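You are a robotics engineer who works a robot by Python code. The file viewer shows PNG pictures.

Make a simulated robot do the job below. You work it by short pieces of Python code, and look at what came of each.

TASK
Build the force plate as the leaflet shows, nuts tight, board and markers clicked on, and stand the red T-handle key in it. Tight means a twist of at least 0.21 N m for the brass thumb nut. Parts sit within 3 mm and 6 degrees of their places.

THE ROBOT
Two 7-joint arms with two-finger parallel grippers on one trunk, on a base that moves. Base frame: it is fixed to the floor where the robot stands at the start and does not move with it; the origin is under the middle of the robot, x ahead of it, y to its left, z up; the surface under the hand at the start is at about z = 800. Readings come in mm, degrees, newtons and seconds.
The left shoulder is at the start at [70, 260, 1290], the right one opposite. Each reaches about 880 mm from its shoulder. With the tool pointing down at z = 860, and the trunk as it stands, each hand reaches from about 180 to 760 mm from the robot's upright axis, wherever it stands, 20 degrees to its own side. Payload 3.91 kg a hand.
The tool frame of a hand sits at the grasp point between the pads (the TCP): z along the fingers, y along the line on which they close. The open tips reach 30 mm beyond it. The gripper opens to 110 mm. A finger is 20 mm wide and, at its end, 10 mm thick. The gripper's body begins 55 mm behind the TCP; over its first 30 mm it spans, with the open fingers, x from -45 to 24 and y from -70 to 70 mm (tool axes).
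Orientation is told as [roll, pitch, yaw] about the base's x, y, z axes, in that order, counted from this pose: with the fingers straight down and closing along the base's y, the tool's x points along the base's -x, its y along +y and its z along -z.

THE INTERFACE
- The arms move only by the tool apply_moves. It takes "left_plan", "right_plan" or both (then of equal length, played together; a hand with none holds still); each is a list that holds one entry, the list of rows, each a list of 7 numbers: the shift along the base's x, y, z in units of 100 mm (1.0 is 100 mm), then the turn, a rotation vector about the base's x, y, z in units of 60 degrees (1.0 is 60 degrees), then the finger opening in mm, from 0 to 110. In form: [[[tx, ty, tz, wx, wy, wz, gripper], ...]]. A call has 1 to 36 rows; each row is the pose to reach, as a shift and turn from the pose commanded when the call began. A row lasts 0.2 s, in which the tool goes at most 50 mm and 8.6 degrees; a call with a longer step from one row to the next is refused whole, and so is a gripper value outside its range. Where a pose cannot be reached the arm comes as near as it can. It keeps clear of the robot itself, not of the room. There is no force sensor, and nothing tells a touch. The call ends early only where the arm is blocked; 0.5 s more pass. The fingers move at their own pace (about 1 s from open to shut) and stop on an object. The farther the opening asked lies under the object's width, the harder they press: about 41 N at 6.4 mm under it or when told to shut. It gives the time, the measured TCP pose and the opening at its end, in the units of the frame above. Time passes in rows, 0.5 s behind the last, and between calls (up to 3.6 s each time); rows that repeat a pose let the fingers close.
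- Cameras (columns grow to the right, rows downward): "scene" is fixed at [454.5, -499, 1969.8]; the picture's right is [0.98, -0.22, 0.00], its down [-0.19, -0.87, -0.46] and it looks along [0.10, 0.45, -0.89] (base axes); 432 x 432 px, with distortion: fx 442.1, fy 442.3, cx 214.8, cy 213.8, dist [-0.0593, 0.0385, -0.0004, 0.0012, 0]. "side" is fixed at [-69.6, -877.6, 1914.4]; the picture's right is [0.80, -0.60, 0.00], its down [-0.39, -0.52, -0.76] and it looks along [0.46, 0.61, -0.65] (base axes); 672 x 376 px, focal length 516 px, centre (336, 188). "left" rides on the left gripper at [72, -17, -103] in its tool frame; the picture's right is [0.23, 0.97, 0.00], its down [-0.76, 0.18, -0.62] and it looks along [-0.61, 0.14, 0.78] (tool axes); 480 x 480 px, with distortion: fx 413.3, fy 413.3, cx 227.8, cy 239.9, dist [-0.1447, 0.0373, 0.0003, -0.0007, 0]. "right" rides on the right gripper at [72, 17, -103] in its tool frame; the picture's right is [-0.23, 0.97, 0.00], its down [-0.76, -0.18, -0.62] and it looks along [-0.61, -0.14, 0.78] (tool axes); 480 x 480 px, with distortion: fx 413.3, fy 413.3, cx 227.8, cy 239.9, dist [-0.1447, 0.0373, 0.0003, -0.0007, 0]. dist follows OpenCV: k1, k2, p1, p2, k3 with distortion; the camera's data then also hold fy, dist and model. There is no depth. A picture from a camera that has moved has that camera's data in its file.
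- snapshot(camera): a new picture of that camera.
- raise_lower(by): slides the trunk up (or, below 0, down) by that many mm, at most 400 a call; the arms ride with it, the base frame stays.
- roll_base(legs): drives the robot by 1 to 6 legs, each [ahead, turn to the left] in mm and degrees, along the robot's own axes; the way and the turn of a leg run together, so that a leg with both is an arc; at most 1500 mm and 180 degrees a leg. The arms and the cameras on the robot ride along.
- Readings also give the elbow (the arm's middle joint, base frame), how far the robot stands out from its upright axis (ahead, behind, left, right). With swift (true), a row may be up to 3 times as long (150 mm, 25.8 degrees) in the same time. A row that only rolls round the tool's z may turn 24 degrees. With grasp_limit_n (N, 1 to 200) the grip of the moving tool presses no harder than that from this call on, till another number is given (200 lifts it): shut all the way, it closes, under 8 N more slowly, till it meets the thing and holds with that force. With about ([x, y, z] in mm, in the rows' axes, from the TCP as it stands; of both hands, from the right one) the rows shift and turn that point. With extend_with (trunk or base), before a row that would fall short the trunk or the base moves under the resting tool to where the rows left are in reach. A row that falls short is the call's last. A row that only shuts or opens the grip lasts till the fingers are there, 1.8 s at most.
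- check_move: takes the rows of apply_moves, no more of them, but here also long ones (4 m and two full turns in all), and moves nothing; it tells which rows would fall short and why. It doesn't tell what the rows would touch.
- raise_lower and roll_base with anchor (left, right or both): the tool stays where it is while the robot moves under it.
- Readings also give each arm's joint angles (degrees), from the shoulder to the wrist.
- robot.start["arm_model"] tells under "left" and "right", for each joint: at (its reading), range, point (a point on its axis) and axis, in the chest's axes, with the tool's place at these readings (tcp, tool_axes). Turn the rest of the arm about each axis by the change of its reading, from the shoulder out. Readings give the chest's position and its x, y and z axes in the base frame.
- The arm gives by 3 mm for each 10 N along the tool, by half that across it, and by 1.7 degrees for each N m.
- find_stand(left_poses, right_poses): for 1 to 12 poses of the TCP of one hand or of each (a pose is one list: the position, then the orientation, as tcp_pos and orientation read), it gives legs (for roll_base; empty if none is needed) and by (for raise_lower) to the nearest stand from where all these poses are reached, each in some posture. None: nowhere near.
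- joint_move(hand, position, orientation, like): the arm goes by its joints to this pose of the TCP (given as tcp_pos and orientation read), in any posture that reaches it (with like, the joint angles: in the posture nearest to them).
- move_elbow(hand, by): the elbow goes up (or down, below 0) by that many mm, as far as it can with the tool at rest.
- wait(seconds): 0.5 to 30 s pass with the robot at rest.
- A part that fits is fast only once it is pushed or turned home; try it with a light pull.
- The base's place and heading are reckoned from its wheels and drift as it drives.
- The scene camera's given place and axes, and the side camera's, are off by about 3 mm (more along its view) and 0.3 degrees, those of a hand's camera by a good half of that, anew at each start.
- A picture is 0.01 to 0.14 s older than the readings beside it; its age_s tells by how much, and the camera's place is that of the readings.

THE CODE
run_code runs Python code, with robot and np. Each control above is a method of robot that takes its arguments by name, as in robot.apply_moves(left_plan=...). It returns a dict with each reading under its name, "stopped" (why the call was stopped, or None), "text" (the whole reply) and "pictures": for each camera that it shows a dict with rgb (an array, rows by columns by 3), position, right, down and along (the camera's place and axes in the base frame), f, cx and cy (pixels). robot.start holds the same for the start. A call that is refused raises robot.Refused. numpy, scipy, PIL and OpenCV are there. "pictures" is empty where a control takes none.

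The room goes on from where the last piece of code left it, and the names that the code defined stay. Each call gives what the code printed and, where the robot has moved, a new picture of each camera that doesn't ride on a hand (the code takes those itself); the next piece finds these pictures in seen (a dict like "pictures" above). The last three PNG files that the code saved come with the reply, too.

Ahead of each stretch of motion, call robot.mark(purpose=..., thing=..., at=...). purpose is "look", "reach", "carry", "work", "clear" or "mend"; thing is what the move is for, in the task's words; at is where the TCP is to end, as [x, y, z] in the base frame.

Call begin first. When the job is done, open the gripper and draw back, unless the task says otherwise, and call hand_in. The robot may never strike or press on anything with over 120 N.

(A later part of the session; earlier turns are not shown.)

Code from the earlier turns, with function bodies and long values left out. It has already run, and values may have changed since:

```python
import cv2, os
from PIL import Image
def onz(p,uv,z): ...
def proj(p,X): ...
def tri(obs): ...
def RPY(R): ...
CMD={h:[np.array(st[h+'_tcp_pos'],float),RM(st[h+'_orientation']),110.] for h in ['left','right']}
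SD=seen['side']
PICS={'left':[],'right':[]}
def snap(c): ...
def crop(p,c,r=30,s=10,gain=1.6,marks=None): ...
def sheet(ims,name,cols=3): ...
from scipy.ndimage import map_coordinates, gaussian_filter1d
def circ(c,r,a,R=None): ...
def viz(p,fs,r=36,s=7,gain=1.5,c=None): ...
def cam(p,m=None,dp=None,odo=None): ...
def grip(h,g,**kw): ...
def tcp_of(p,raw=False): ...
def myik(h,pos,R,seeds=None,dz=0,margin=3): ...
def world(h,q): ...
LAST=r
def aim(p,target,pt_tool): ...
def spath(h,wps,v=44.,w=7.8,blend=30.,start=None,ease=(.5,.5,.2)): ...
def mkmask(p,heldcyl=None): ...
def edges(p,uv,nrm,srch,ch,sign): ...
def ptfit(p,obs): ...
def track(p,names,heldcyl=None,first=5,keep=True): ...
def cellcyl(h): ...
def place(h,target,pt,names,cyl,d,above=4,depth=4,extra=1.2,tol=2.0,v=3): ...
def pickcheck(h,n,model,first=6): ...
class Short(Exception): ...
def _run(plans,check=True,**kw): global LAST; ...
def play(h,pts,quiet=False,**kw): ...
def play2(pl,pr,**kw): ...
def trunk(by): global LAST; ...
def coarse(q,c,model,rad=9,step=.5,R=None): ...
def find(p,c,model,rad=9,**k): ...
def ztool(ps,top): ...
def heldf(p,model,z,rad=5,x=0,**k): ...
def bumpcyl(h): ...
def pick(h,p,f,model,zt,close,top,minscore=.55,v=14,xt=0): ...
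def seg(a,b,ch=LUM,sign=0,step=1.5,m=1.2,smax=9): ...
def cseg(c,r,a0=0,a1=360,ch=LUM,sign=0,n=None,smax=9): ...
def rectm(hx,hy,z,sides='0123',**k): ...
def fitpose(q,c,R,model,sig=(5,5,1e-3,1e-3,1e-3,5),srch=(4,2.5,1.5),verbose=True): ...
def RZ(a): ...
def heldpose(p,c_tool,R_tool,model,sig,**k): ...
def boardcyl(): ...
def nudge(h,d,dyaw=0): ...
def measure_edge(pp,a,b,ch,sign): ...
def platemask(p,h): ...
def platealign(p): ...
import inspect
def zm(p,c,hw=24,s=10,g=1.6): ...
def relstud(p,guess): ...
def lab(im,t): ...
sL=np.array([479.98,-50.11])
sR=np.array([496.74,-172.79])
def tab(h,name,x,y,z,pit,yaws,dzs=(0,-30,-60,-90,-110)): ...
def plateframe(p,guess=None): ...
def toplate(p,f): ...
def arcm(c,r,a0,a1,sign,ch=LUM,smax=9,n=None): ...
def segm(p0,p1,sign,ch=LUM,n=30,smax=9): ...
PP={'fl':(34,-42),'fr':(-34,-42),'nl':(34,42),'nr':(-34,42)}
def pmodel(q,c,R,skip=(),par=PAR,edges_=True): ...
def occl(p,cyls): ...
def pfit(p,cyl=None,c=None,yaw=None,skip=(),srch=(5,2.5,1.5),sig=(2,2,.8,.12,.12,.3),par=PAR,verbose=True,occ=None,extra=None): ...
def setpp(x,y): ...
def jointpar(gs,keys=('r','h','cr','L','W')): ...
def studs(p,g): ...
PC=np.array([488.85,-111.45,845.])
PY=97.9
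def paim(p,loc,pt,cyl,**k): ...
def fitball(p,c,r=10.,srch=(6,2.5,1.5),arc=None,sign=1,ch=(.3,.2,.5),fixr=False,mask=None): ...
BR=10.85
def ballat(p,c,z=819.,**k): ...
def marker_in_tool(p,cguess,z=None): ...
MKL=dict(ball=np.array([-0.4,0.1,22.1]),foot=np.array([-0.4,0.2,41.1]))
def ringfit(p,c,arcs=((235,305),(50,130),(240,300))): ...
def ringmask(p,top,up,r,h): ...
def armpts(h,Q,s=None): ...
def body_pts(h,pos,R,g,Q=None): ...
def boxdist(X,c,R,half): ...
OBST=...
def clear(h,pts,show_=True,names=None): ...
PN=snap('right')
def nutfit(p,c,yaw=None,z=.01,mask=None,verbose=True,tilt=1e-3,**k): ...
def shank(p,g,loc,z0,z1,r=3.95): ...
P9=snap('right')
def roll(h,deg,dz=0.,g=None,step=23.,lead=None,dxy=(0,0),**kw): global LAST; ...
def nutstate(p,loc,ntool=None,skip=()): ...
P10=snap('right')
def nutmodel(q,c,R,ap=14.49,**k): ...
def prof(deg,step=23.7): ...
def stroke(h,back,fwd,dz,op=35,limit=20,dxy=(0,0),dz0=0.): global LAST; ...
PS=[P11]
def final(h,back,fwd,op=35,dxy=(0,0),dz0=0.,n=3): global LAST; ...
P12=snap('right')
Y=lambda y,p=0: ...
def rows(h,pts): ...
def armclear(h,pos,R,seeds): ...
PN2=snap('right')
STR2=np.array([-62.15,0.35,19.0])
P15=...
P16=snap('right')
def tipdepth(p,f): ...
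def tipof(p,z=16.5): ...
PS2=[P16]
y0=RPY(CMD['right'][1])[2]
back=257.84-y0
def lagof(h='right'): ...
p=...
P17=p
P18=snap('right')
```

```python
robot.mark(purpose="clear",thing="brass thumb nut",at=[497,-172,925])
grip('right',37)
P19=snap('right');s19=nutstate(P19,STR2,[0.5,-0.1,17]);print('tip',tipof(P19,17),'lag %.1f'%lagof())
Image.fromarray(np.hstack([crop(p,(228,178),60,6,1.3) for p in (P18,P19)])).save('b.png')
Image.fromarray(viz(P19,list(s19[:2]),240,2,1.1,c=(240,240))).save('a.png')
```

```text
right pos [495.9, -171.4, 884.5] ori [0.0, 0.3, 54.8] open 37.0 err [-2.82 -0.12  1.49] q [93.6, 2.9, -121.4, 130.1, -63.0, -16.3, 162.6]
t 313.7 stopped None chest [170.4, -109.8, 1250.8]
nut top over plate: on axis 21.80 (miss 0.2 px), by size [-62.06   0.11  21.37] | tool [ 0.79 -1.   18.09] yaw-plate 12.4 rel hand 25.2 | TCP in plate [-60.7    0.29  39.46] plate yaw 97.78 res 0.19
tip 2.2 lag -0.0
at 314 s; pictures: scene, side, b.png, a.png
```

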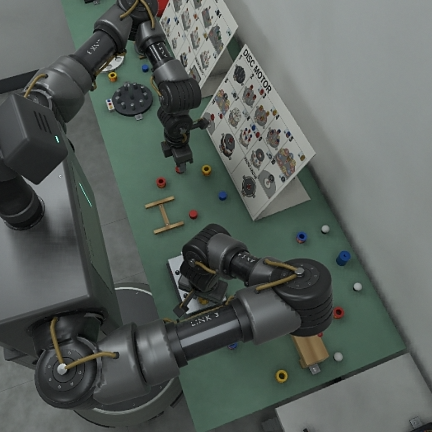

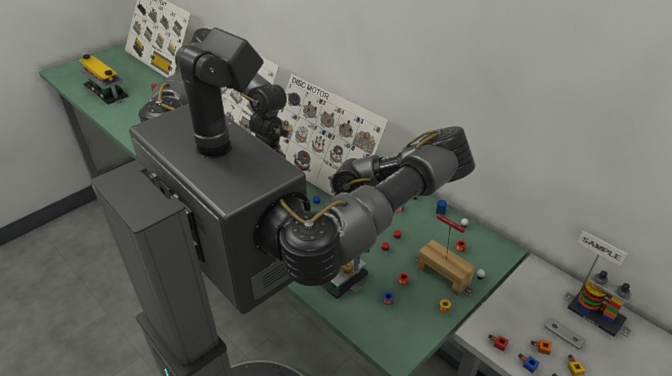

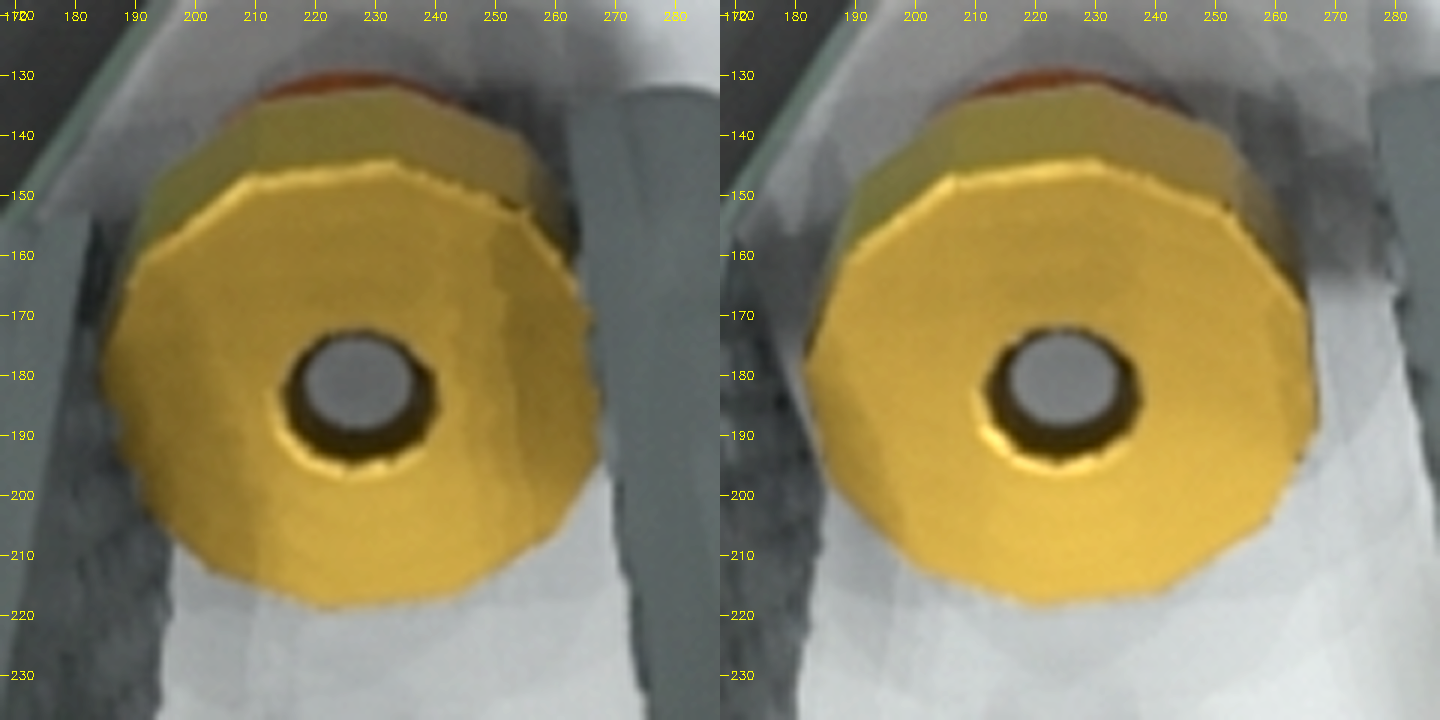

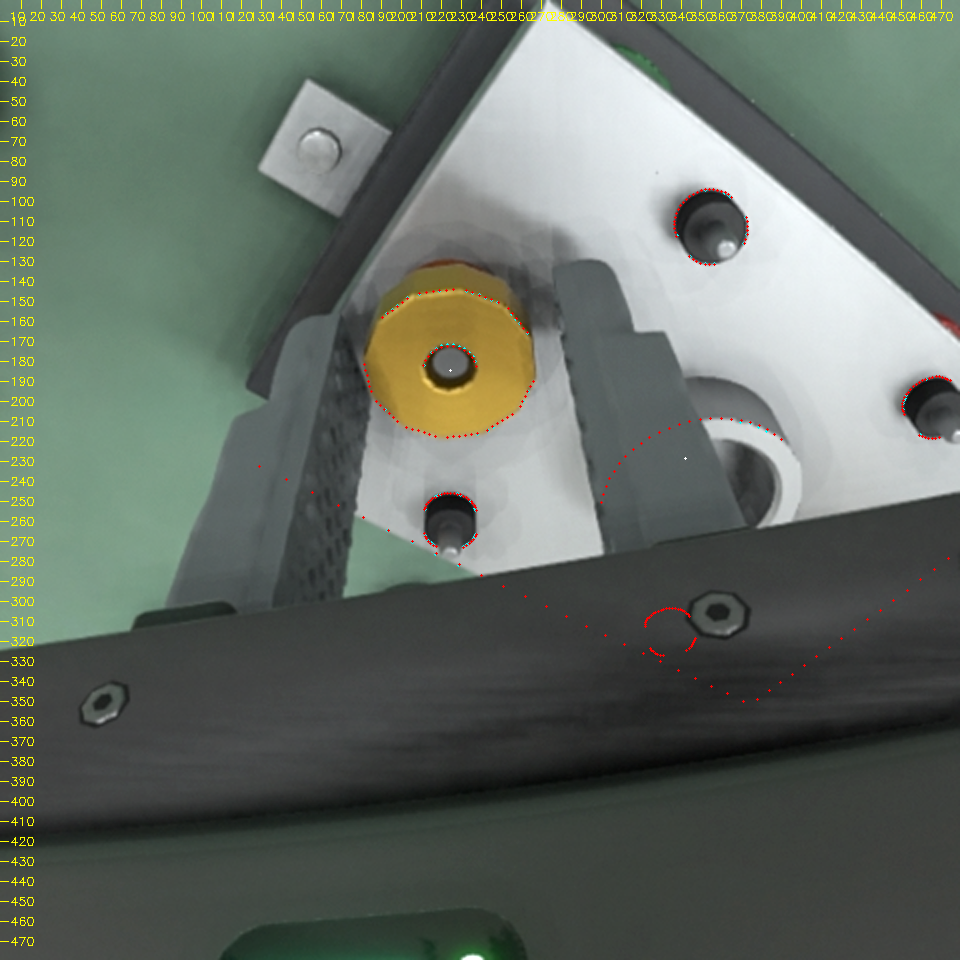

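```python
q0=cam(PICS['right'][0]);q1=cam(PICS['right'][1]);qn=cam(PN);qn2=cam(PN2)
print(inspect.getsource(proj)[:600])
b=fitball(PN2,onz(qn2,(75,237),819.),BR,mask=mkmask(PN2));print('mk4',b['c'],b['r'],b['res']);mk4=b['c']
b=fitball(PN,onz(qn,(452,199),819.),BR,mask=mkmask(PN));print('mk3',b['c'],b['r'],b['res']);mk3=b['c']
b=fitball(PICS['right'][1],onz(q1,(301,211.5),819.),BR);print('mk2',b['c'],b['r'],b['res']);mk2=b['c']
b=fitball(PICS['right'][1],onz(q1,(129.5,217.5),819.),BR);print('mk3',b['c'],b['r'],b['res'])
Image.fromarray(crop(PICS['right'][0],(150,190),80,6,1.2)).save('a.png')
Image.fromarray(crop(SD,(450,250),50,9,1.4)).save('b.png')
Image.fromarray(crop(PN,(60,240),100,4,1.2)).save('c.png')
```

```text
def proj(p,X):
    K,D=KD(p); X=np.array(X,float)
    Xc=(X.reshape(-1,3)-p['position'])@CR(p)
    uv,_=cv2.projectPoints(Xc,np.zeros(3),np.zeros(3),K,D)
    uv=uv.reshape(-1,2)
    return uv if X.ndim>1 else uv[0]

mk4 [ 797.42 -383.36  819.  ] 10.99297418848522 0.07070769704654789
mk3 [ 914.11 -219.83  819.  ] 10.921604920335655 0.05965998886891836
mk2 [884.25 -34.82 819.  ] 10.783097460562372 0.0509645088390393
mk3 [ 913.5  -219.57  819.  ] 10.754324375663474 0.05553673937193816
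at 314 s; pictures: a.png, b.png, c.png
```

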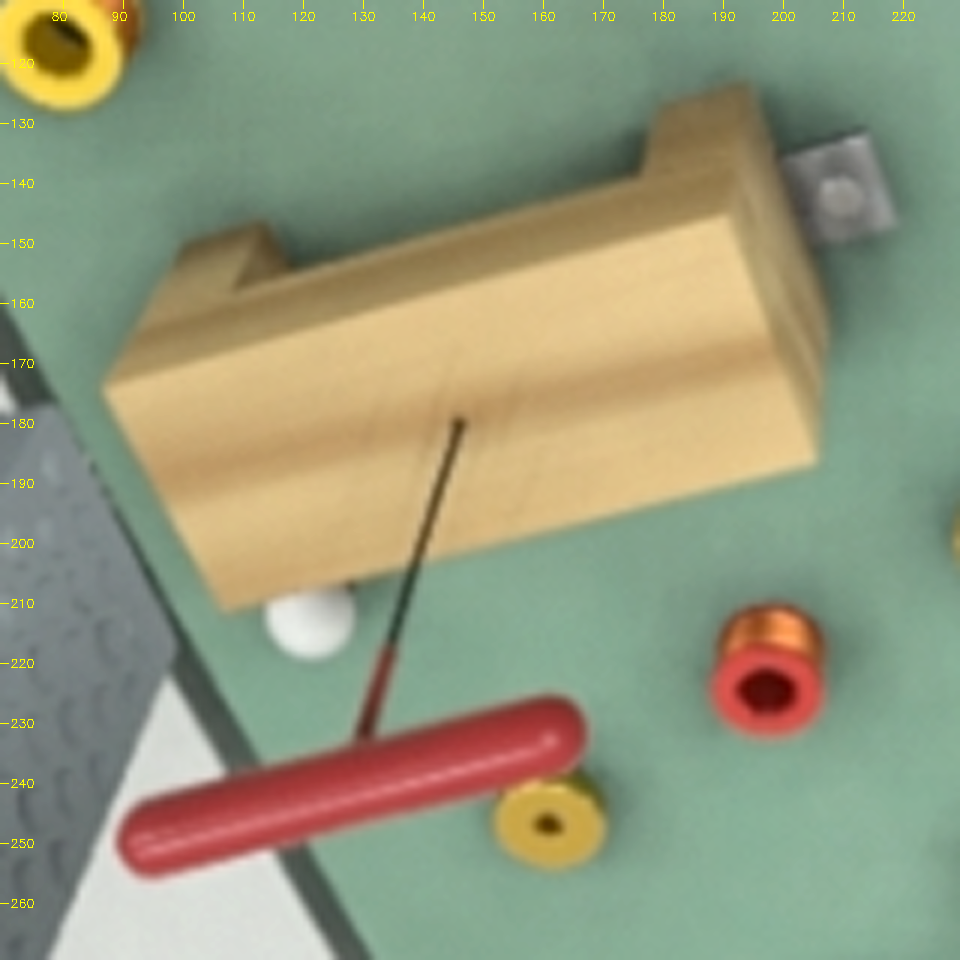

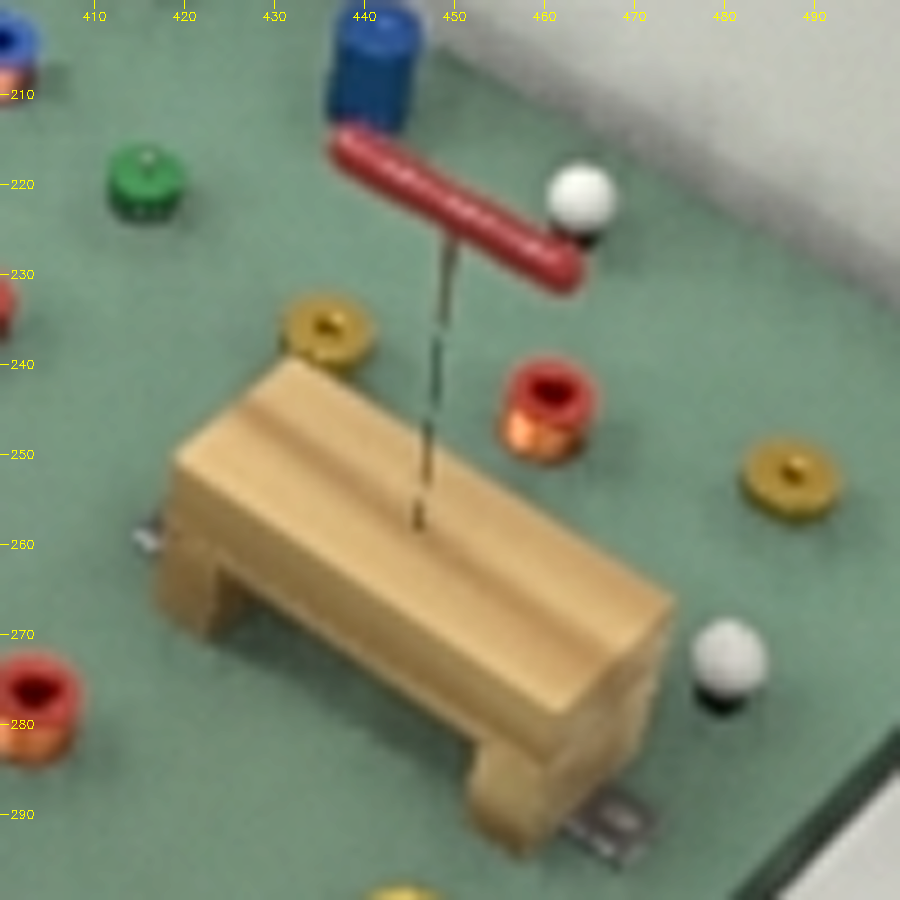

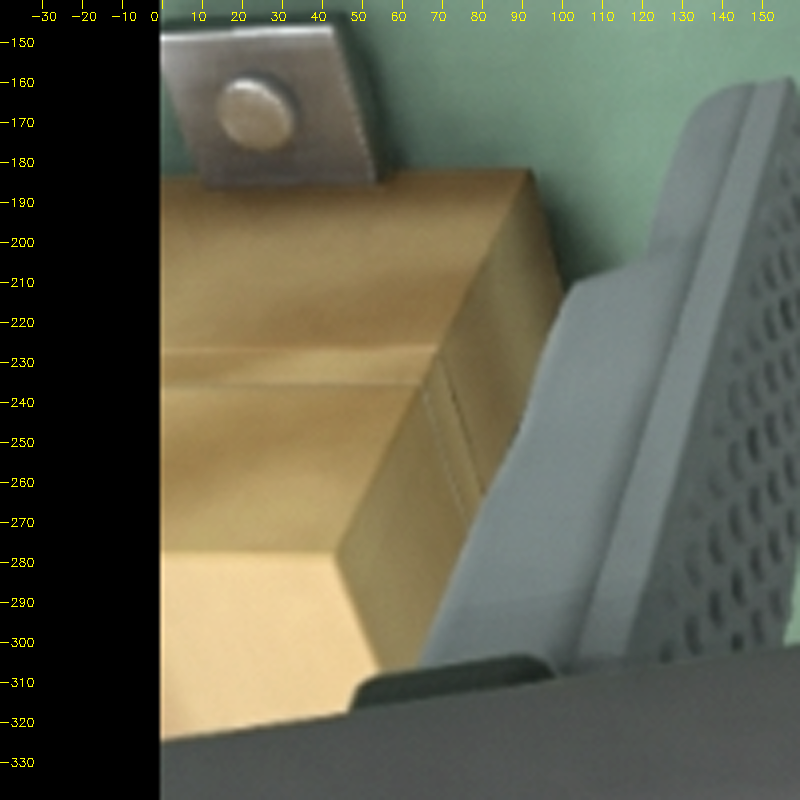

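```python
print(tri([(q0,(205.7,186.8)),(qn,(43.3,277.5))]), onz(qn,(91.7,182),800.), onz(qn,(68.5,226),840.))
for uv in [(86.7,173.8),(190.7,145.3),(205.7,186.8),(106.3,211.3),(146,180.3)]: print(onz(q0,uv,870.))
C=np.array([onz(q0,uv,870.) for uv in [(86.7,173.8),(190.7,145.3),(205.7,186.8),(106.3,211.3)]]);hc=C.mean(0);e=C[1]-C[0]+C[2]-C[3];hy=np.degrees(np.arctan2(e[1],e[0]));print(hc,hy,np.linalg.norm(e)/2,np.linalg.norm(C[2]-C[1]))
OBST['holder']=lambda X:boxdist(X,np.array([hc[0],hc[1],835.]),RZ(hy),np.array([np.linalg.norm(e)/4+1,31,36.])) if False else boxdist(X,HC,HR,HH)
HC=np.array([hc[0],hc[1],835.]);HR=RZ(hy);HH=np.array([np.linalg.norm(e)/4+1,np.linalg.norm(C[2]-C[1])/2+1,36.])
for yaw in(98,120,140,160,188):
  for pit in(0,-12,-18):
    R=Y(yaw,pit);pos=mk4-R@np.array([0,0,21.]);o=[]
    for dz in(0,40):
        Q,er=myik('right',pos+[0,0,dz],R,seeds=[[90,15,-125,60,-60,20,140-yaw]]);B=body_pts('right',pos+[0,0,dz],R,36,Q)
        o.append({k:min((round(float(OBST[k](X).min()-r)),n) for n,X,r in B) for k in('key','holder','wall')})
    print(yaw,pit,Q,er,o)
```

```text
(array([ 744.36, -243.33,  869.42]), [array([-0.1,  0.2]), array([-0.4, -0.6])]) [ 743.87 -244.36  800.  ] [ 745.04 -241.86  840.  ]
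[ 702.61 -389.02  870.  ]
[ 684.25 -250.91  870.  ]
[ 743.79 -243.03  870.  ]
[ 761.94 -382.02  870.  ]
[ 723.4  -316.29  870.  ]
[ 723.15 -316.25  870.  ] 97.50747938102818 139.74353632968854 60.06309954877794
98 0 [  94.   30. -125.   74.  -59.   12.   44.] 0.0 [{'key': (12, 'wrist'), 'holder': (0, 'fing'), 'wall': (112, 'body')}, {'key': (7, 'body'), 'holder': (6, 'fing'), 'wall': (112, 'body')}]
98 -12 [  92.   35. -121.   72.  -54.   20.   38.] 0.0 [{'key': (28, 'body'), 'holder': (2, 'fing'), 'wall': (112, 'body')}, {'key': (15, 'body'), 'holder': (6, 'fing'), 'wall': (112, 'body')}]
98 -18 [  90.   37. -120.   70.  -52.   25.   35.] 0.0 [{'key': (40, 'body'), 'holder': (3, 'fing'), 'wall': (112, 'body')}, {'key': (27, 'body'), 'holder': (6, 'fing'), 'wall': (112, 'body')}]
120 0 [  94.   30. -125.   74.  -59.   12.   22.] 0.0 [{'key': (12, 'wrist'), 'holder': (8, 'fing'), 'wall': (108, 'body')}, {'key': (10, 'body'), 'holder': (8, 'fing'), 'wall': (108, 'body')}]
120 -12 [  92.   31. -124.   65.  -57.   26.   14.] 0.0 [{'key': (40, 'wrist'), 'holder': (6, 'fing'), 'wall': (100, 'body')}, {'key': (36, 'body'), 'holder': (6, 'fing'), 'wall': (100, 'body')}]
120 -18 [  90.   31. -124.   60.  -57.   34.   10.] 0.0 [{'key': (58, 'wrist'), 'holder': (6, 'fing'), 'wall': (96, 'body')}, {'key': (50, 'body'), 'holder': (6, 'fing'), 'wall': (96, 'body')}]
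140 0 [  94.   30. -125.   74.  -59.   12.    2.] 0.0 [{'key': (12, 'wrist'), 'holder': (17, 'fing'), 'wall': (111, 'cam')}, {'key': (20, 'wrist'), 'holder': (17, 'fing'), 'wall': (111, 'cam')}]
140 -12 [  92.   27. -126.   60.  -61.   30.   -8.] 0.0 [{'key': (47, 'wrist'), 'holder': (16, 'fing'), 'wall': (93, 'body')}, {'key': (50, 'body'), 'holder': (16, 'fing'), 'wall': (93, 'body')}]
140 -18 [  90.   23. -130.   50.  -62.   42.  -13.] 0.0 [{'key': (61, 'wrist'), 'holder': (15, 'fing'), 'wall': (83, 'body')}, {'key': (64, 'body'), 'holder': (15, 'fing'), 'wall': (83, 'body')}]
160 0 [  94.   30. -125.   74.  -59.   12.  -18.] 0.0 [{'key': (12, 'wrist'), 'holder': (24, 'body'), 'wall': (89, 'cam')}, {'key': (20, 'wrist'), 'holder': (24, 'fing'), 'wall': (89, 'cam')}]
160 -12 [  92.   23. -129.   56.  -64.   33.  -29.] 0.0 [{'key': (51, 'wrist'), 'holder': (22, 'fing'), 'wall': (66, 'cam')}, {'key': (51, 'wrist'), 'holder': (22, 'fing'), 'wall': (66, 'cam')}]
160 -18 [  89.   16. -137.   42.  -65.   48.  -35.] 0.0 [{'key': (60, 'fore'), 'holder': (21, 'fing'), 'wall': (56, 'cam')}, {'key': (66, 'wrist'), 'holder': (21, 'fing'), 'wall': (56, 'cam')}]
188 0 [  94.   30. -125.   74.  -59.   12.  -46.] 0.0 [{'key': (12, 'wrist'), 'holder': (24, 'body'), 'wall': (72, 'cam')}, {'key': (18, 'body'), 'holder': (24, 'fing'), 'wall': (72, 'cam')}]
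188 -12 [  92.   19. -132.   54.  -67.   32.  -56.] 0.0 [{'key': (32, 'body'), 'holder': (22, 'fing'), 'wall': (46, 'cam')}, {'key': (34, 'body'), 'holder': (22, 'fing'), 'wall': (46, 'cam')}]
188 -18 [  89.   10. -144.   38.  -69.   49.  -64.] 0.0 [{'key': (41, 'body'), 'holder': (21, 'fing'), 'wall': (35, 'cam')}, {'key': (43, 'body'), 'holder': (21, 'fing'), 'wall': (35, 'cam')}]
at 314 s; pictures: none, as the robot has not moved
```

```python
sd=seen['side']
for uv,z in (((603,318),780),((602,248),950),((500,343),790),((530,255),800),((455,335),780)): print(uv,onz(sd,uv,z))
R4=Y(160,-12);T4=mk4-R4@np.array([0,0,21.]);print(T4)
c,Rc,g=CMD['right']
WA=[(c+[0,0,42],Y(60),None,24),([575,-345,930],Y(100),None),([670,-465,930],Y(135,-6),None),([775,-465,920],Y(165,-12),None),(T4+[4,-8,62],R4,None),(T4+[0,0,40],None,None,18)]
WB=[(c+[0,0,42],Y(60),None,24),([720,-135,930],Y(90),None),([835,-215,930],Y(110),None),([838,-335,920],Y(135,-8),None),(T4+[4,0,62],R4,None),(T4+[0,0,40],None,None,18)]
for W in(WA,WB):
    pts=spath('right',W,w=8.3);clear('right',pts);print(robot.check_move(right_plan=[rows('right',pts)])['text'])
```

```text
(603, 318) [ 967.2  -656.39  780.  ]
(602, 248) [1001.4  -569.86  950.  ]
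(500, 343) [ 687.13 -546.53  790.  ]
(530, 255) [ 977.64 -412.95  800.  ]
(455, 335) [ 621.08 -460.08  780.  ]
[ 801.52 -384.85  839.54]
20 rows {'key': (26, 'body', 12), 'holder': (22, 'fing', 19), 'wall': (65, 'cam', 17), 'tent': (200, 'body', 0)} end q [  94.   22. -135.   58.  -58.   35.  -25.]
every row is in reach
19 rows {'key': (18, 'cam', 7), 'holder': (22, 'fing', 18), 'wall': (50, 'body', 10), 'tent': (128, 'wrist', 6)} end q [  96.   21. -143.   61.  -49.   39.  -18.]
every row is in reach
at 314 s; pictures: scene, side
```

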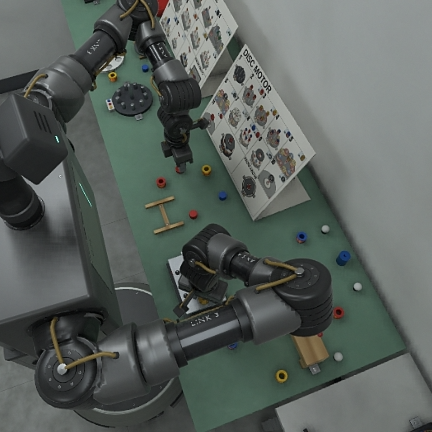

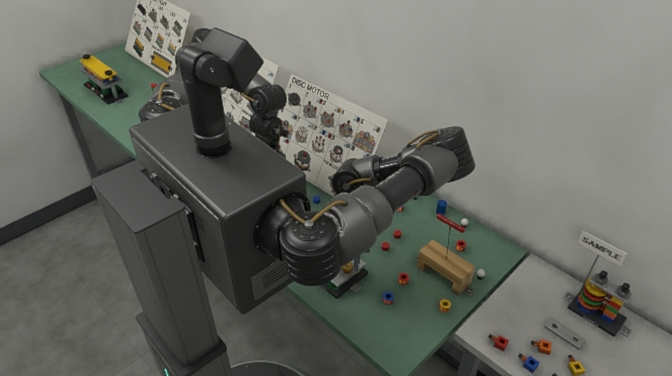

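```python
def pegw(n,z=13.): return PC+RZ(PY)@np.array([*PP[n],z])
WA=[(c+[0,0,42],Y(60),None,24),([570,-350,930],Y(100),None),([672,-484,930],Y(135,-6),None),([785,-478,920],Y(163,-12),None),(T4+[5,-10,62],R4,None),(T4+[0,0,38],None,None,18)]
pr=spath('right',WA,w=8.3);b=clear('right',pr);assert b['key'][0]>35
Rl=CMD['left'][1];hov=pegw('nl',13+20)-Rl@MKL['foot']+[1.5,-1,1.5]
pl=spath('left',[([500,110,932],None,None,30),([455,-50,942],None,None,30),(hov+[0,1,16],None,None,22),(hov,None,None,12)])
print(len(pl),len(pr));pl=[tuple(CMD['left'])]*max(0,len(pr)-len(pl)-2)+pl
robot.mark(purpose="carry",thing="marker",at=[443,-83,892])
play2(pl,pr)
OCC=[(*sL,15.3,853,866.8),(*sR,15.3,853,866.8),(*sL,11.3,845,853),(*sR,11.3,845,853)]
MC=[((-0.4,0.1),11.2,11,33),((-0.4,0.1),8.3,33,41.5)]
P20=snap('left');MB,MF,fs=marker_in_tool(P20,MKL['ball']);d,g=paim(P20,[*PP['nl'],13],MKL['foot'],MC)
PM4=snap('right');b4=ballat(PM4,mk4)
Image.fromarray(viz(P20,[g]+fs,240,2,1.4,c=(240,240))).save('a.png')
Image.fromarray(viz(PM4,b4,240,2,1.2,c=(240,240))).save('b.png')
```

```text
20 rows {'key': (38, 'body', 9), 'holder': (22, 'fing', 19), 'wall': (65, 'cam', 17), 'tent': (200, 'body', 0)} end q [  93.   22. -134.   57.  -59.   35.  -26.]
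15 20
left pos [443.8, -81.9, 919.6] ori [0.0, 0.1, -171.7] open 19.6 err [-0.55  2.32 -1.  ] q [95.4, -12.3, -110.6, 128.9, -69.7, -9.2, 51.7]
right pos [801.4, -385.2, 878.5] ori [-0.2, -11.8, 159.8] open 37.0 err [-0.12 -0.35  0.96] q [91.3, 23.4, -126.8, 55.8, -65.4, 30.9, -29.7]
t 318.1 stopped None chest [169.9, -109.4, 1248.0]
ball tool [-0.53  0.11 22.1 ] by radius [ 0.89 -0.26 19.73] foot tool [-0.47  0.16 41.1 ] lean mm [ 0.06 -0.05  0.  ] [(-0.0, 0.06)]
pose [ 488.07 -110.71  845.49] yaw 97.77 x [ 0.84  0.67  0.49  0.01 -0.   -0.13] res [-0.17, -0.02, -0.2, 0.1, 0.01, -0.15, -0.06, 0.07, 0.11, 0.29, -0.17]
to go [  0.35  -1.76 -20.1 ] tilt [0.03 0.01]
ball [ 799.07 -383.26  819.  ] r 10.93 res 0.08 tool [ 8.85 -1.32 59.18]
at 318 s; pictures: scene, side, a.png, b.png
```

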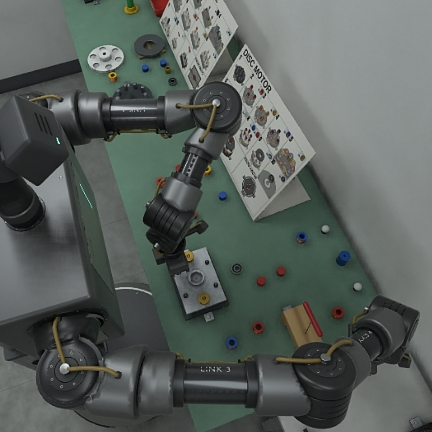

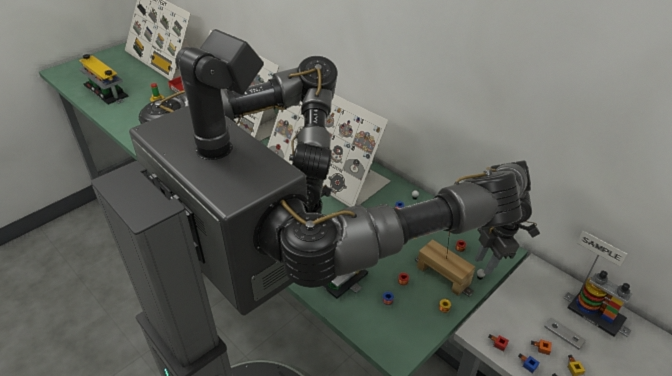

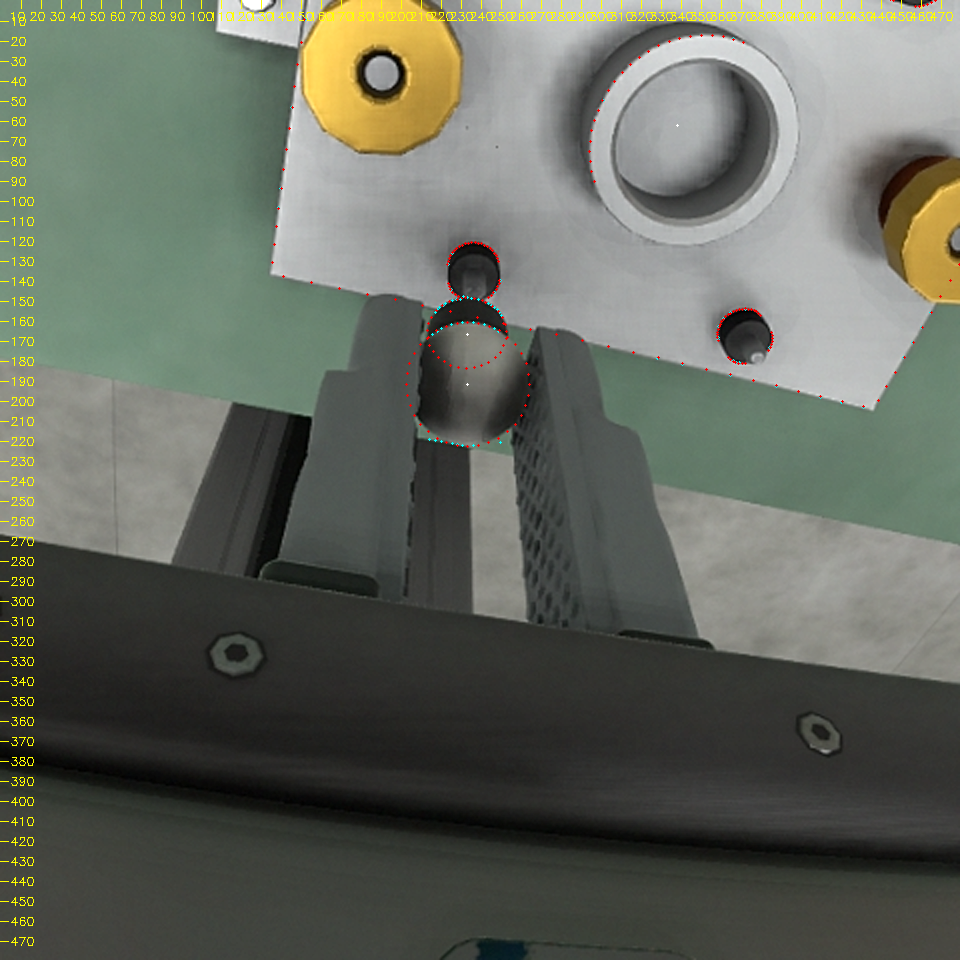

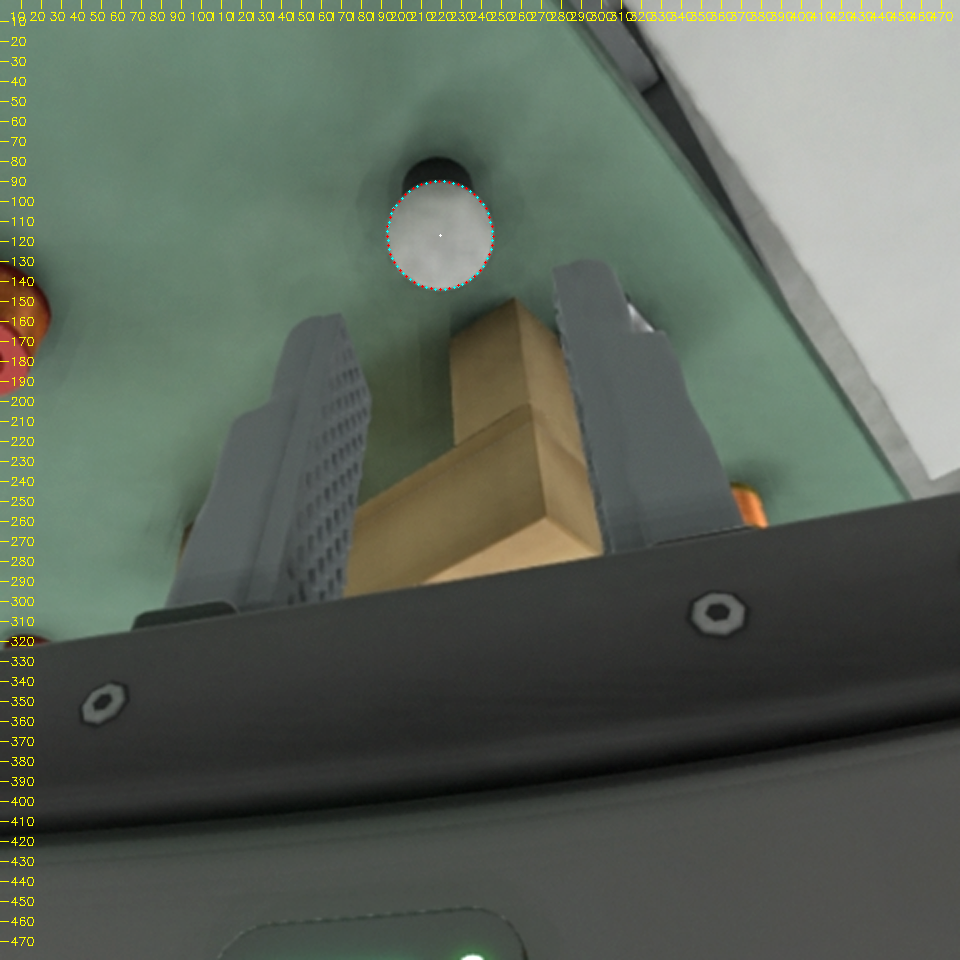

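```python
g=pfit(P20,MC,verbose=False);f=nutfit(P20,g['c']+g['R']@np.array([62,0.4,21.5]),None,z=1,bottom=False);print('nut1 yaw-plate',(f['yaw']-g['yaw'])%30,g['R'].T@(f['c']-g['c']),tipdepth(P20,f))
MKL['foot']=np.array([-0.45,0.17,41.1])
d,g=paim(P20,[*PP['nl'],13+2.5],MKL['foot'],MC)
dr=aim(PM4,b4['c']+[0,0,9],[0,0,21])
pl=spath('left',[(CMD['left'][0]+d,None,None,9)]);pr=spath('right',[(CMD['right'][0]+dr,None,None,14)])
play2(pl,pr)
P21=snap('left');d,g=paim(P21,[*PP['nl'],13],MKL['foot'],MC)
pm=snap('right');b4=ballat(pm,b4['c']);dr=aim(pm,b4['c'],[0,0,21])
sheet([viz(P21,g,120,4,1.4,c=(230,170)),viz(pm,b4,120,4,1.2,c=(230,170))],'a.png',2)
```

```text
nut [479.06 -49.45 867.14] yaw%30 17.3 tool [ 41.31 -25.59  52.55] res [-0.02, 0.15, 0.06, -0.01, -0.11, -0.02, 0.11]
nut1 yaw-plate 9.56116103247004 [61.92  0.64 21.64] 1.7
pose [ 488.07 -110.71  845.49] yaw 97.77 x [ 0.84  0.67  0.49  0.01 -0.   -0.13] res [-0.17, -0.02, -0.2, 0.1, 0.01, -0.15, -0.06, 0.07, 0.11, 0.29, -0.17]
to go [  0.4   -1.78 -17.6 ] tilt [0.03 0.01]
to go [  1.36   1.13 -30.17] tilt [ -0.3  -11.76]
left pos [442.9, -82.8, 900.5] ori [0.0, 0.0, -171.7] open 19.6 err [-1.85  3.19 -2.5 ] q [92.9, -12.7, -112.7, 127.0, -69.4, -11.4, 50.3]
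right pos [800.4, -384.9, 848.6] ori [-0.1, -11.8, 159.8] open 37.0 err [-2.48 -1.17  1.23] q [87.6, 21.9, -127.6, 51.8, -63.0, 31.1, -30.5]
t 319.4 stopped None chest [170.1, -109.4, 1248.0]
pose [ 487.82 -111.66  845.61] yaw 97.94 x [-0.07  1.04  0.61  0.02  0.    0.04] res [0.21, -0.05, -0.01, -0.17, 0.0, 0.13, -0.03, 0.29, -0.05]
to go [ 0.5  -0.13 -2.07] tilt [ 0.07 -0.13]
ball [ 797.56 -383.68  819.  ] r 10.98 res 0.09 tool [ 2.   -1.39 29.82]
to go [ 0.65  1.29 -9.04] tilt [ -0.28 -11.74]
at 319 s; pictures: scene, side, a.png
```

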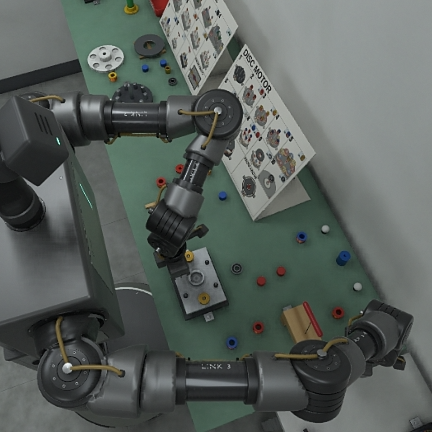

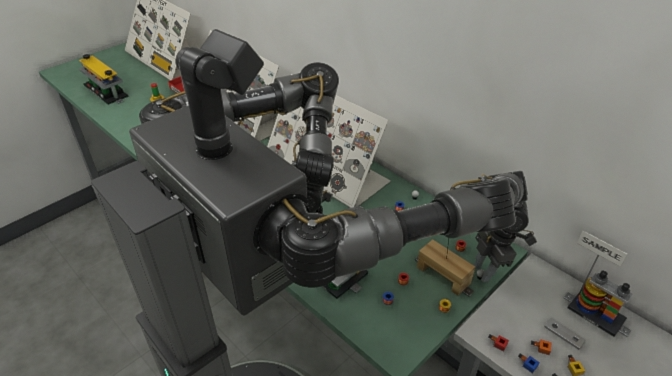

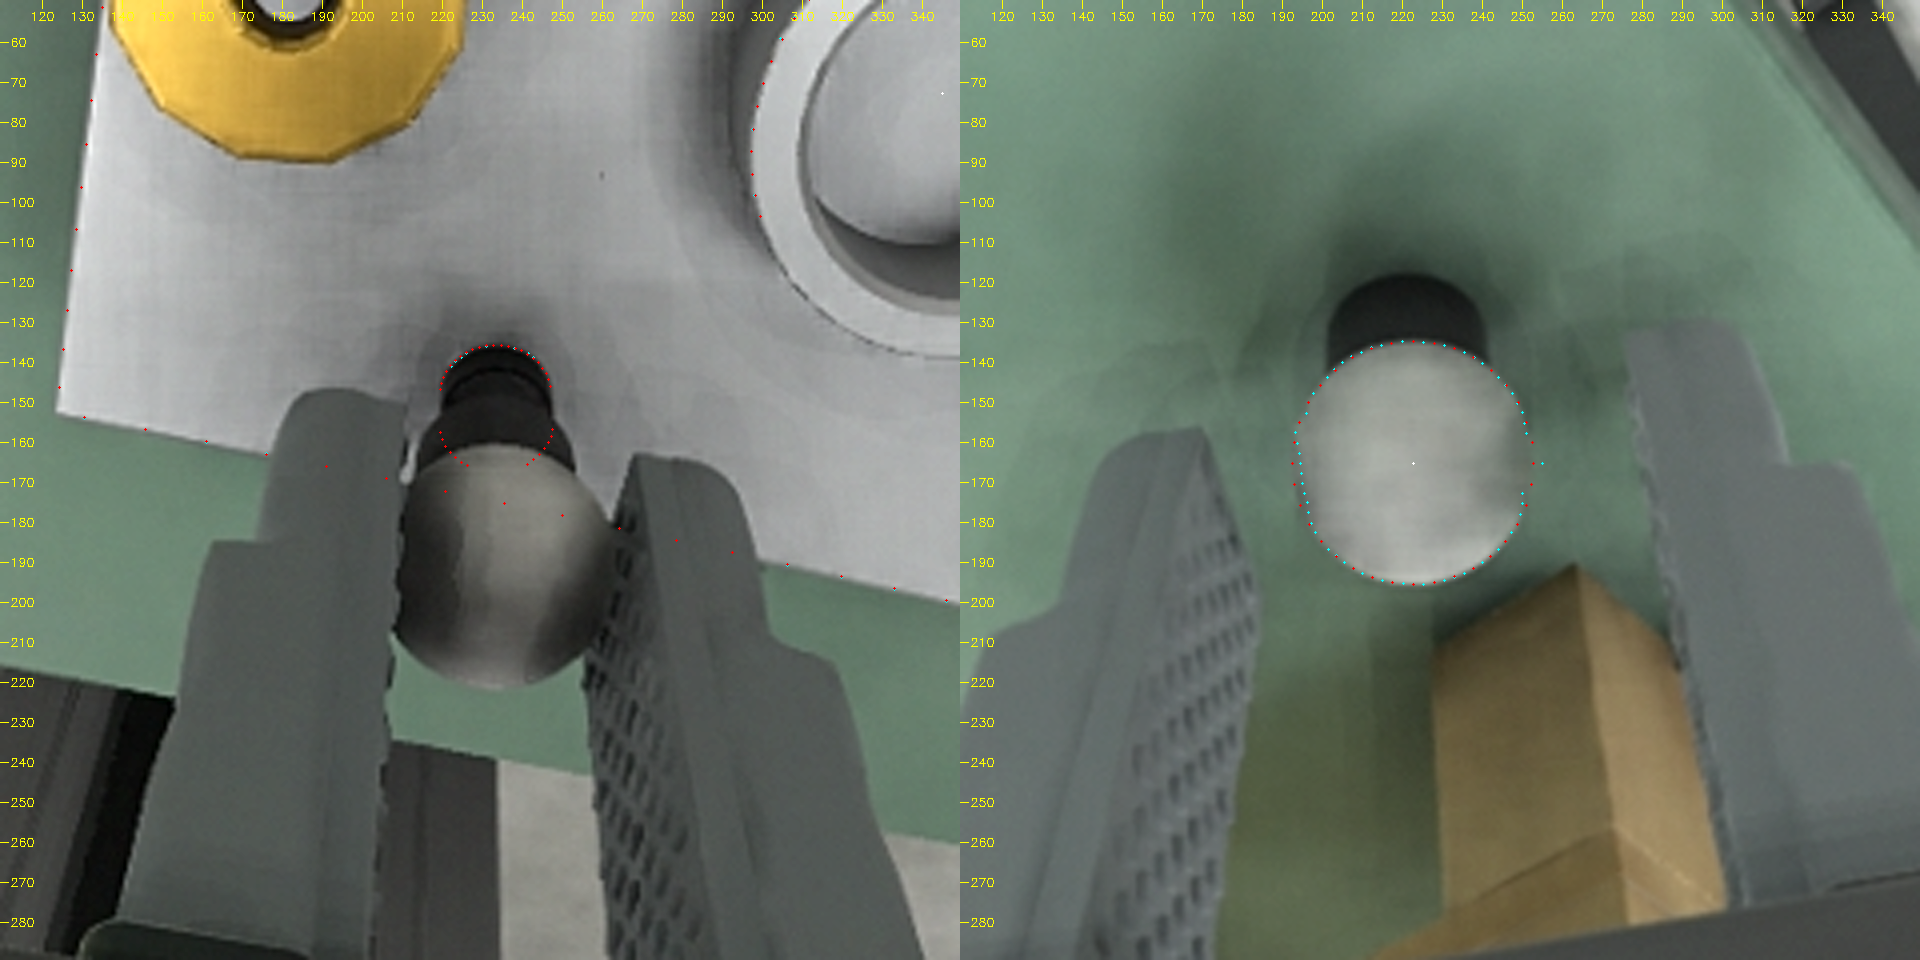

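```python
def inspts(h,d,extra=0.,v=4.,lead=1.5):
    p,R,g=CMD[h];d=np.array(d,float);tot=-d[2]+extra
    pts=[(p+[d[0],d[1],-min(lead,tot)],R,g)];n=max(1,int(np.ceil((tot-lead)/v)))
    return pts+[(p+[d[0],d[1],-(lead+(tot-lead)*i/n)],R,g) for i in range(1,n+1)]
robot.mark(purpose="work",thing="marker",at=[443,-83,892])
zseatL=CMD['left'][0][2]+d[2]-7
play2(inspts('left',d+[0,0,-7],6,v=3.2,lead=1.0),inspts('right',dr,0,v=4,lead=3))
P22=snap('left');MB,MF,fs=marker_in_tool(P22,MKL['ball']);d,g=paim(P22,[*PP['nl'],6],MKL['foot'],MC)
pm2=snap('right');b4=ballat(pm2,b4['c'])
sheet([viz(P22,[g]+fs,60,8,1.8,c=(230,175)),viz(pm2,b4,120,4,1.2,c=(230,170))],'a.png',2);print(zseatL,CMD['left'][0])
```

```text
left pos [443.3, -84.0, 893.4] ori [-0.4, 0.2, -171.8] open 19.6 err [-1.95  2.13  5.47] q [91.7, -12.9, -113.7, 125.7, -69.5, -12.3, 49.2]
right pos [803.1, -382.7, 840.1] ori [-0.2, -11.7, 159.9] open 37.0 err [-0.42 -0.26  1.77] q [86.5, 20.8, -128.1, 49.5, -62.4, 31.8, -31.0]
t 321.8 stopped None chest [169.8, -109.3, 1247.5]
ball tool [-0.43  0.02 22.1 ] by radius [ 0.23 -0.15 20.99] foot tool [-0.05 -0.45 41.1 ] lean mm [0.34 0.59 0.  ] [(-0.11, 0.35)]
pose [ 488.8  -111.14  845.75] yaw 97.77 x [ 0.31  0.01  0.75  0.02 -0.   -0.13] res [0.29, 0.03, -0.12, 0.06, -0.0, 0.06, 0.24, -0.1]
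to go [-0.43 -0.04 -0.61] tilt [-0.18  0.14]
ball [ 798.24 -382.61  819.  ] r 10.93 res 0.08 tool [ 0.46  1.31 21.59]
893.9303522948157 [445.25 -86.13 887.93]
at 322 s; pictures: scene, side, a.png
```

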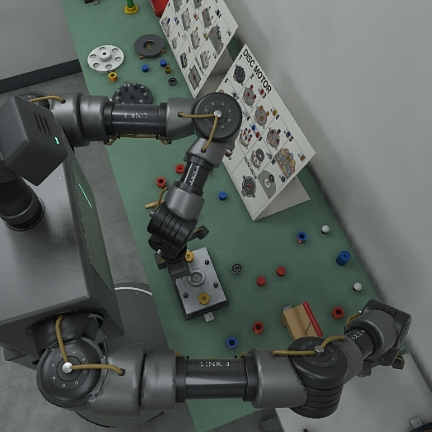

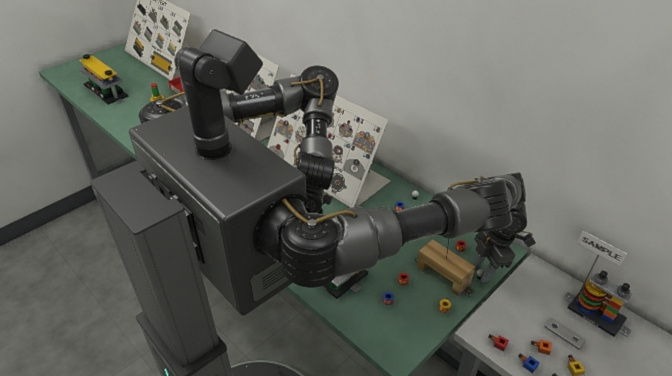

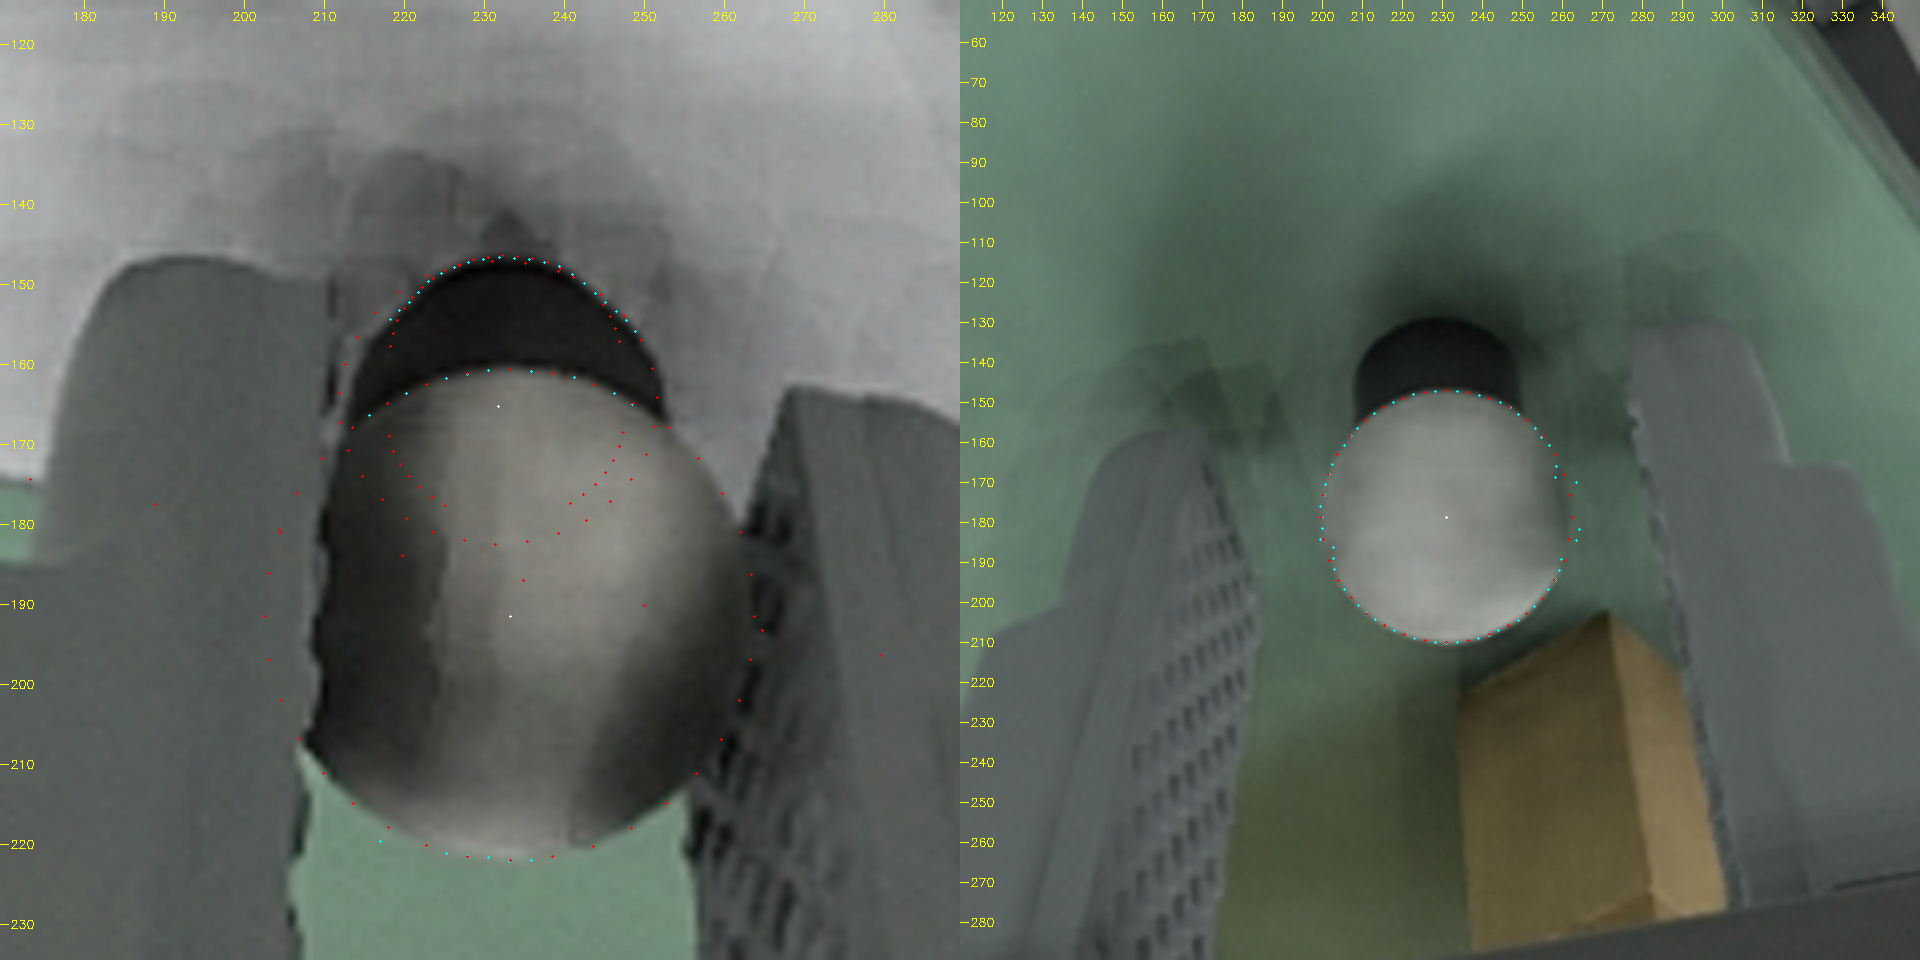

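```python
def mkheight(p,n,cyl=None,ball=None,extra=None):
    """height of the ball's centre over the plate, if it is on the peg's axis"""
    g=pfit(p,cyl,verbose=False,extra=extra);t,Rt=tcp_of(p);q=cam(p);A=g['c']+g['R']@np.array([*PP[n],0]);u=g['R'][:,2]
    b=fitball(p,A+25*u if ball is None else t+Rt@ball,BR,mask=mkmask(p),srch=(5,2.5,1.5),arc=[(235,305),(50,130)] if p['open']<26 else None)
    zs=np.linspace(15,45,601);e=np.linalg.norm(proj(q,A+zs[:,None]*u)-b['uv'],axis=1);i=e.argmin()
    print('ball over plate %.2f (miss %.1f px) TCP over plate %.2f  ball uv'%(zs[i],e[i],(g['R'].T@(t-g['c']))[2]),np.round(b['uv'],1),'res %.2f'%np.mean(np.abs(g['res'])));return zs[i],g,b
h0=mkheight(P22,'nl',MC,MKL['ball'])
p,R,g=CMD['left'];pl=[(np.r_[p[:2],zseatL],R,g),(np.r_[p[:2],zseatL+2],R,g),(np.r_[p[:2],zseatL+3],R,g)]
p,R,g=CMD['right'];dd=R[:,1]*1.1+[0,0,-0.8];pr=[(p+dd*.5,R,g),(p+dd,R,g),(p+dd,R,g)]
play2(pl,pr)
P23=snap('left');h1=mkheight(P23,'nl',MC,MKL['ball'])
pm3=snap('right');b4=ballat(pm3,b4['c'])
Image.fromarray(np.hstack([crop(p,(230,175),60,6,2) for p in (P22,P23)])).save('a.png')
```

```text
ball over plate 24.95 (miss 0.1 px) TCP over plate 47.71  ball uv [233.3 191.6] res 0.11
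left pos [443.9, -83.4, 895.0] ori [-0.3, 0.1, -171.8] open 19.6 err [-1.35  2.73 -1.93] q [91.9, -12.9, -113.4, 126.0, -69.5, -12.1, 49.4]
right pos [802.7, -383.2, 839.3] ori [-0.2, -11.8, 159.9] open 37.0 err [-0.45  0.27  1.77] q [86.5, 21.0, -128.1, 49.8, -62.4, 31.7, -31.0]
t 322.6 stopped None chest [170.8, -110.3, 1248.5]
ball over plate 27.05 (miss 1.3 px) TCP over plate 49.48  ball uv [233.5 191.6] res 0.11
ball [ 797.17 -382.52  819.  ] r 10.98 res 0.13 tool [-0.57  0.07 21.66]
at 323 s; pictures: scene, side, a.png
```

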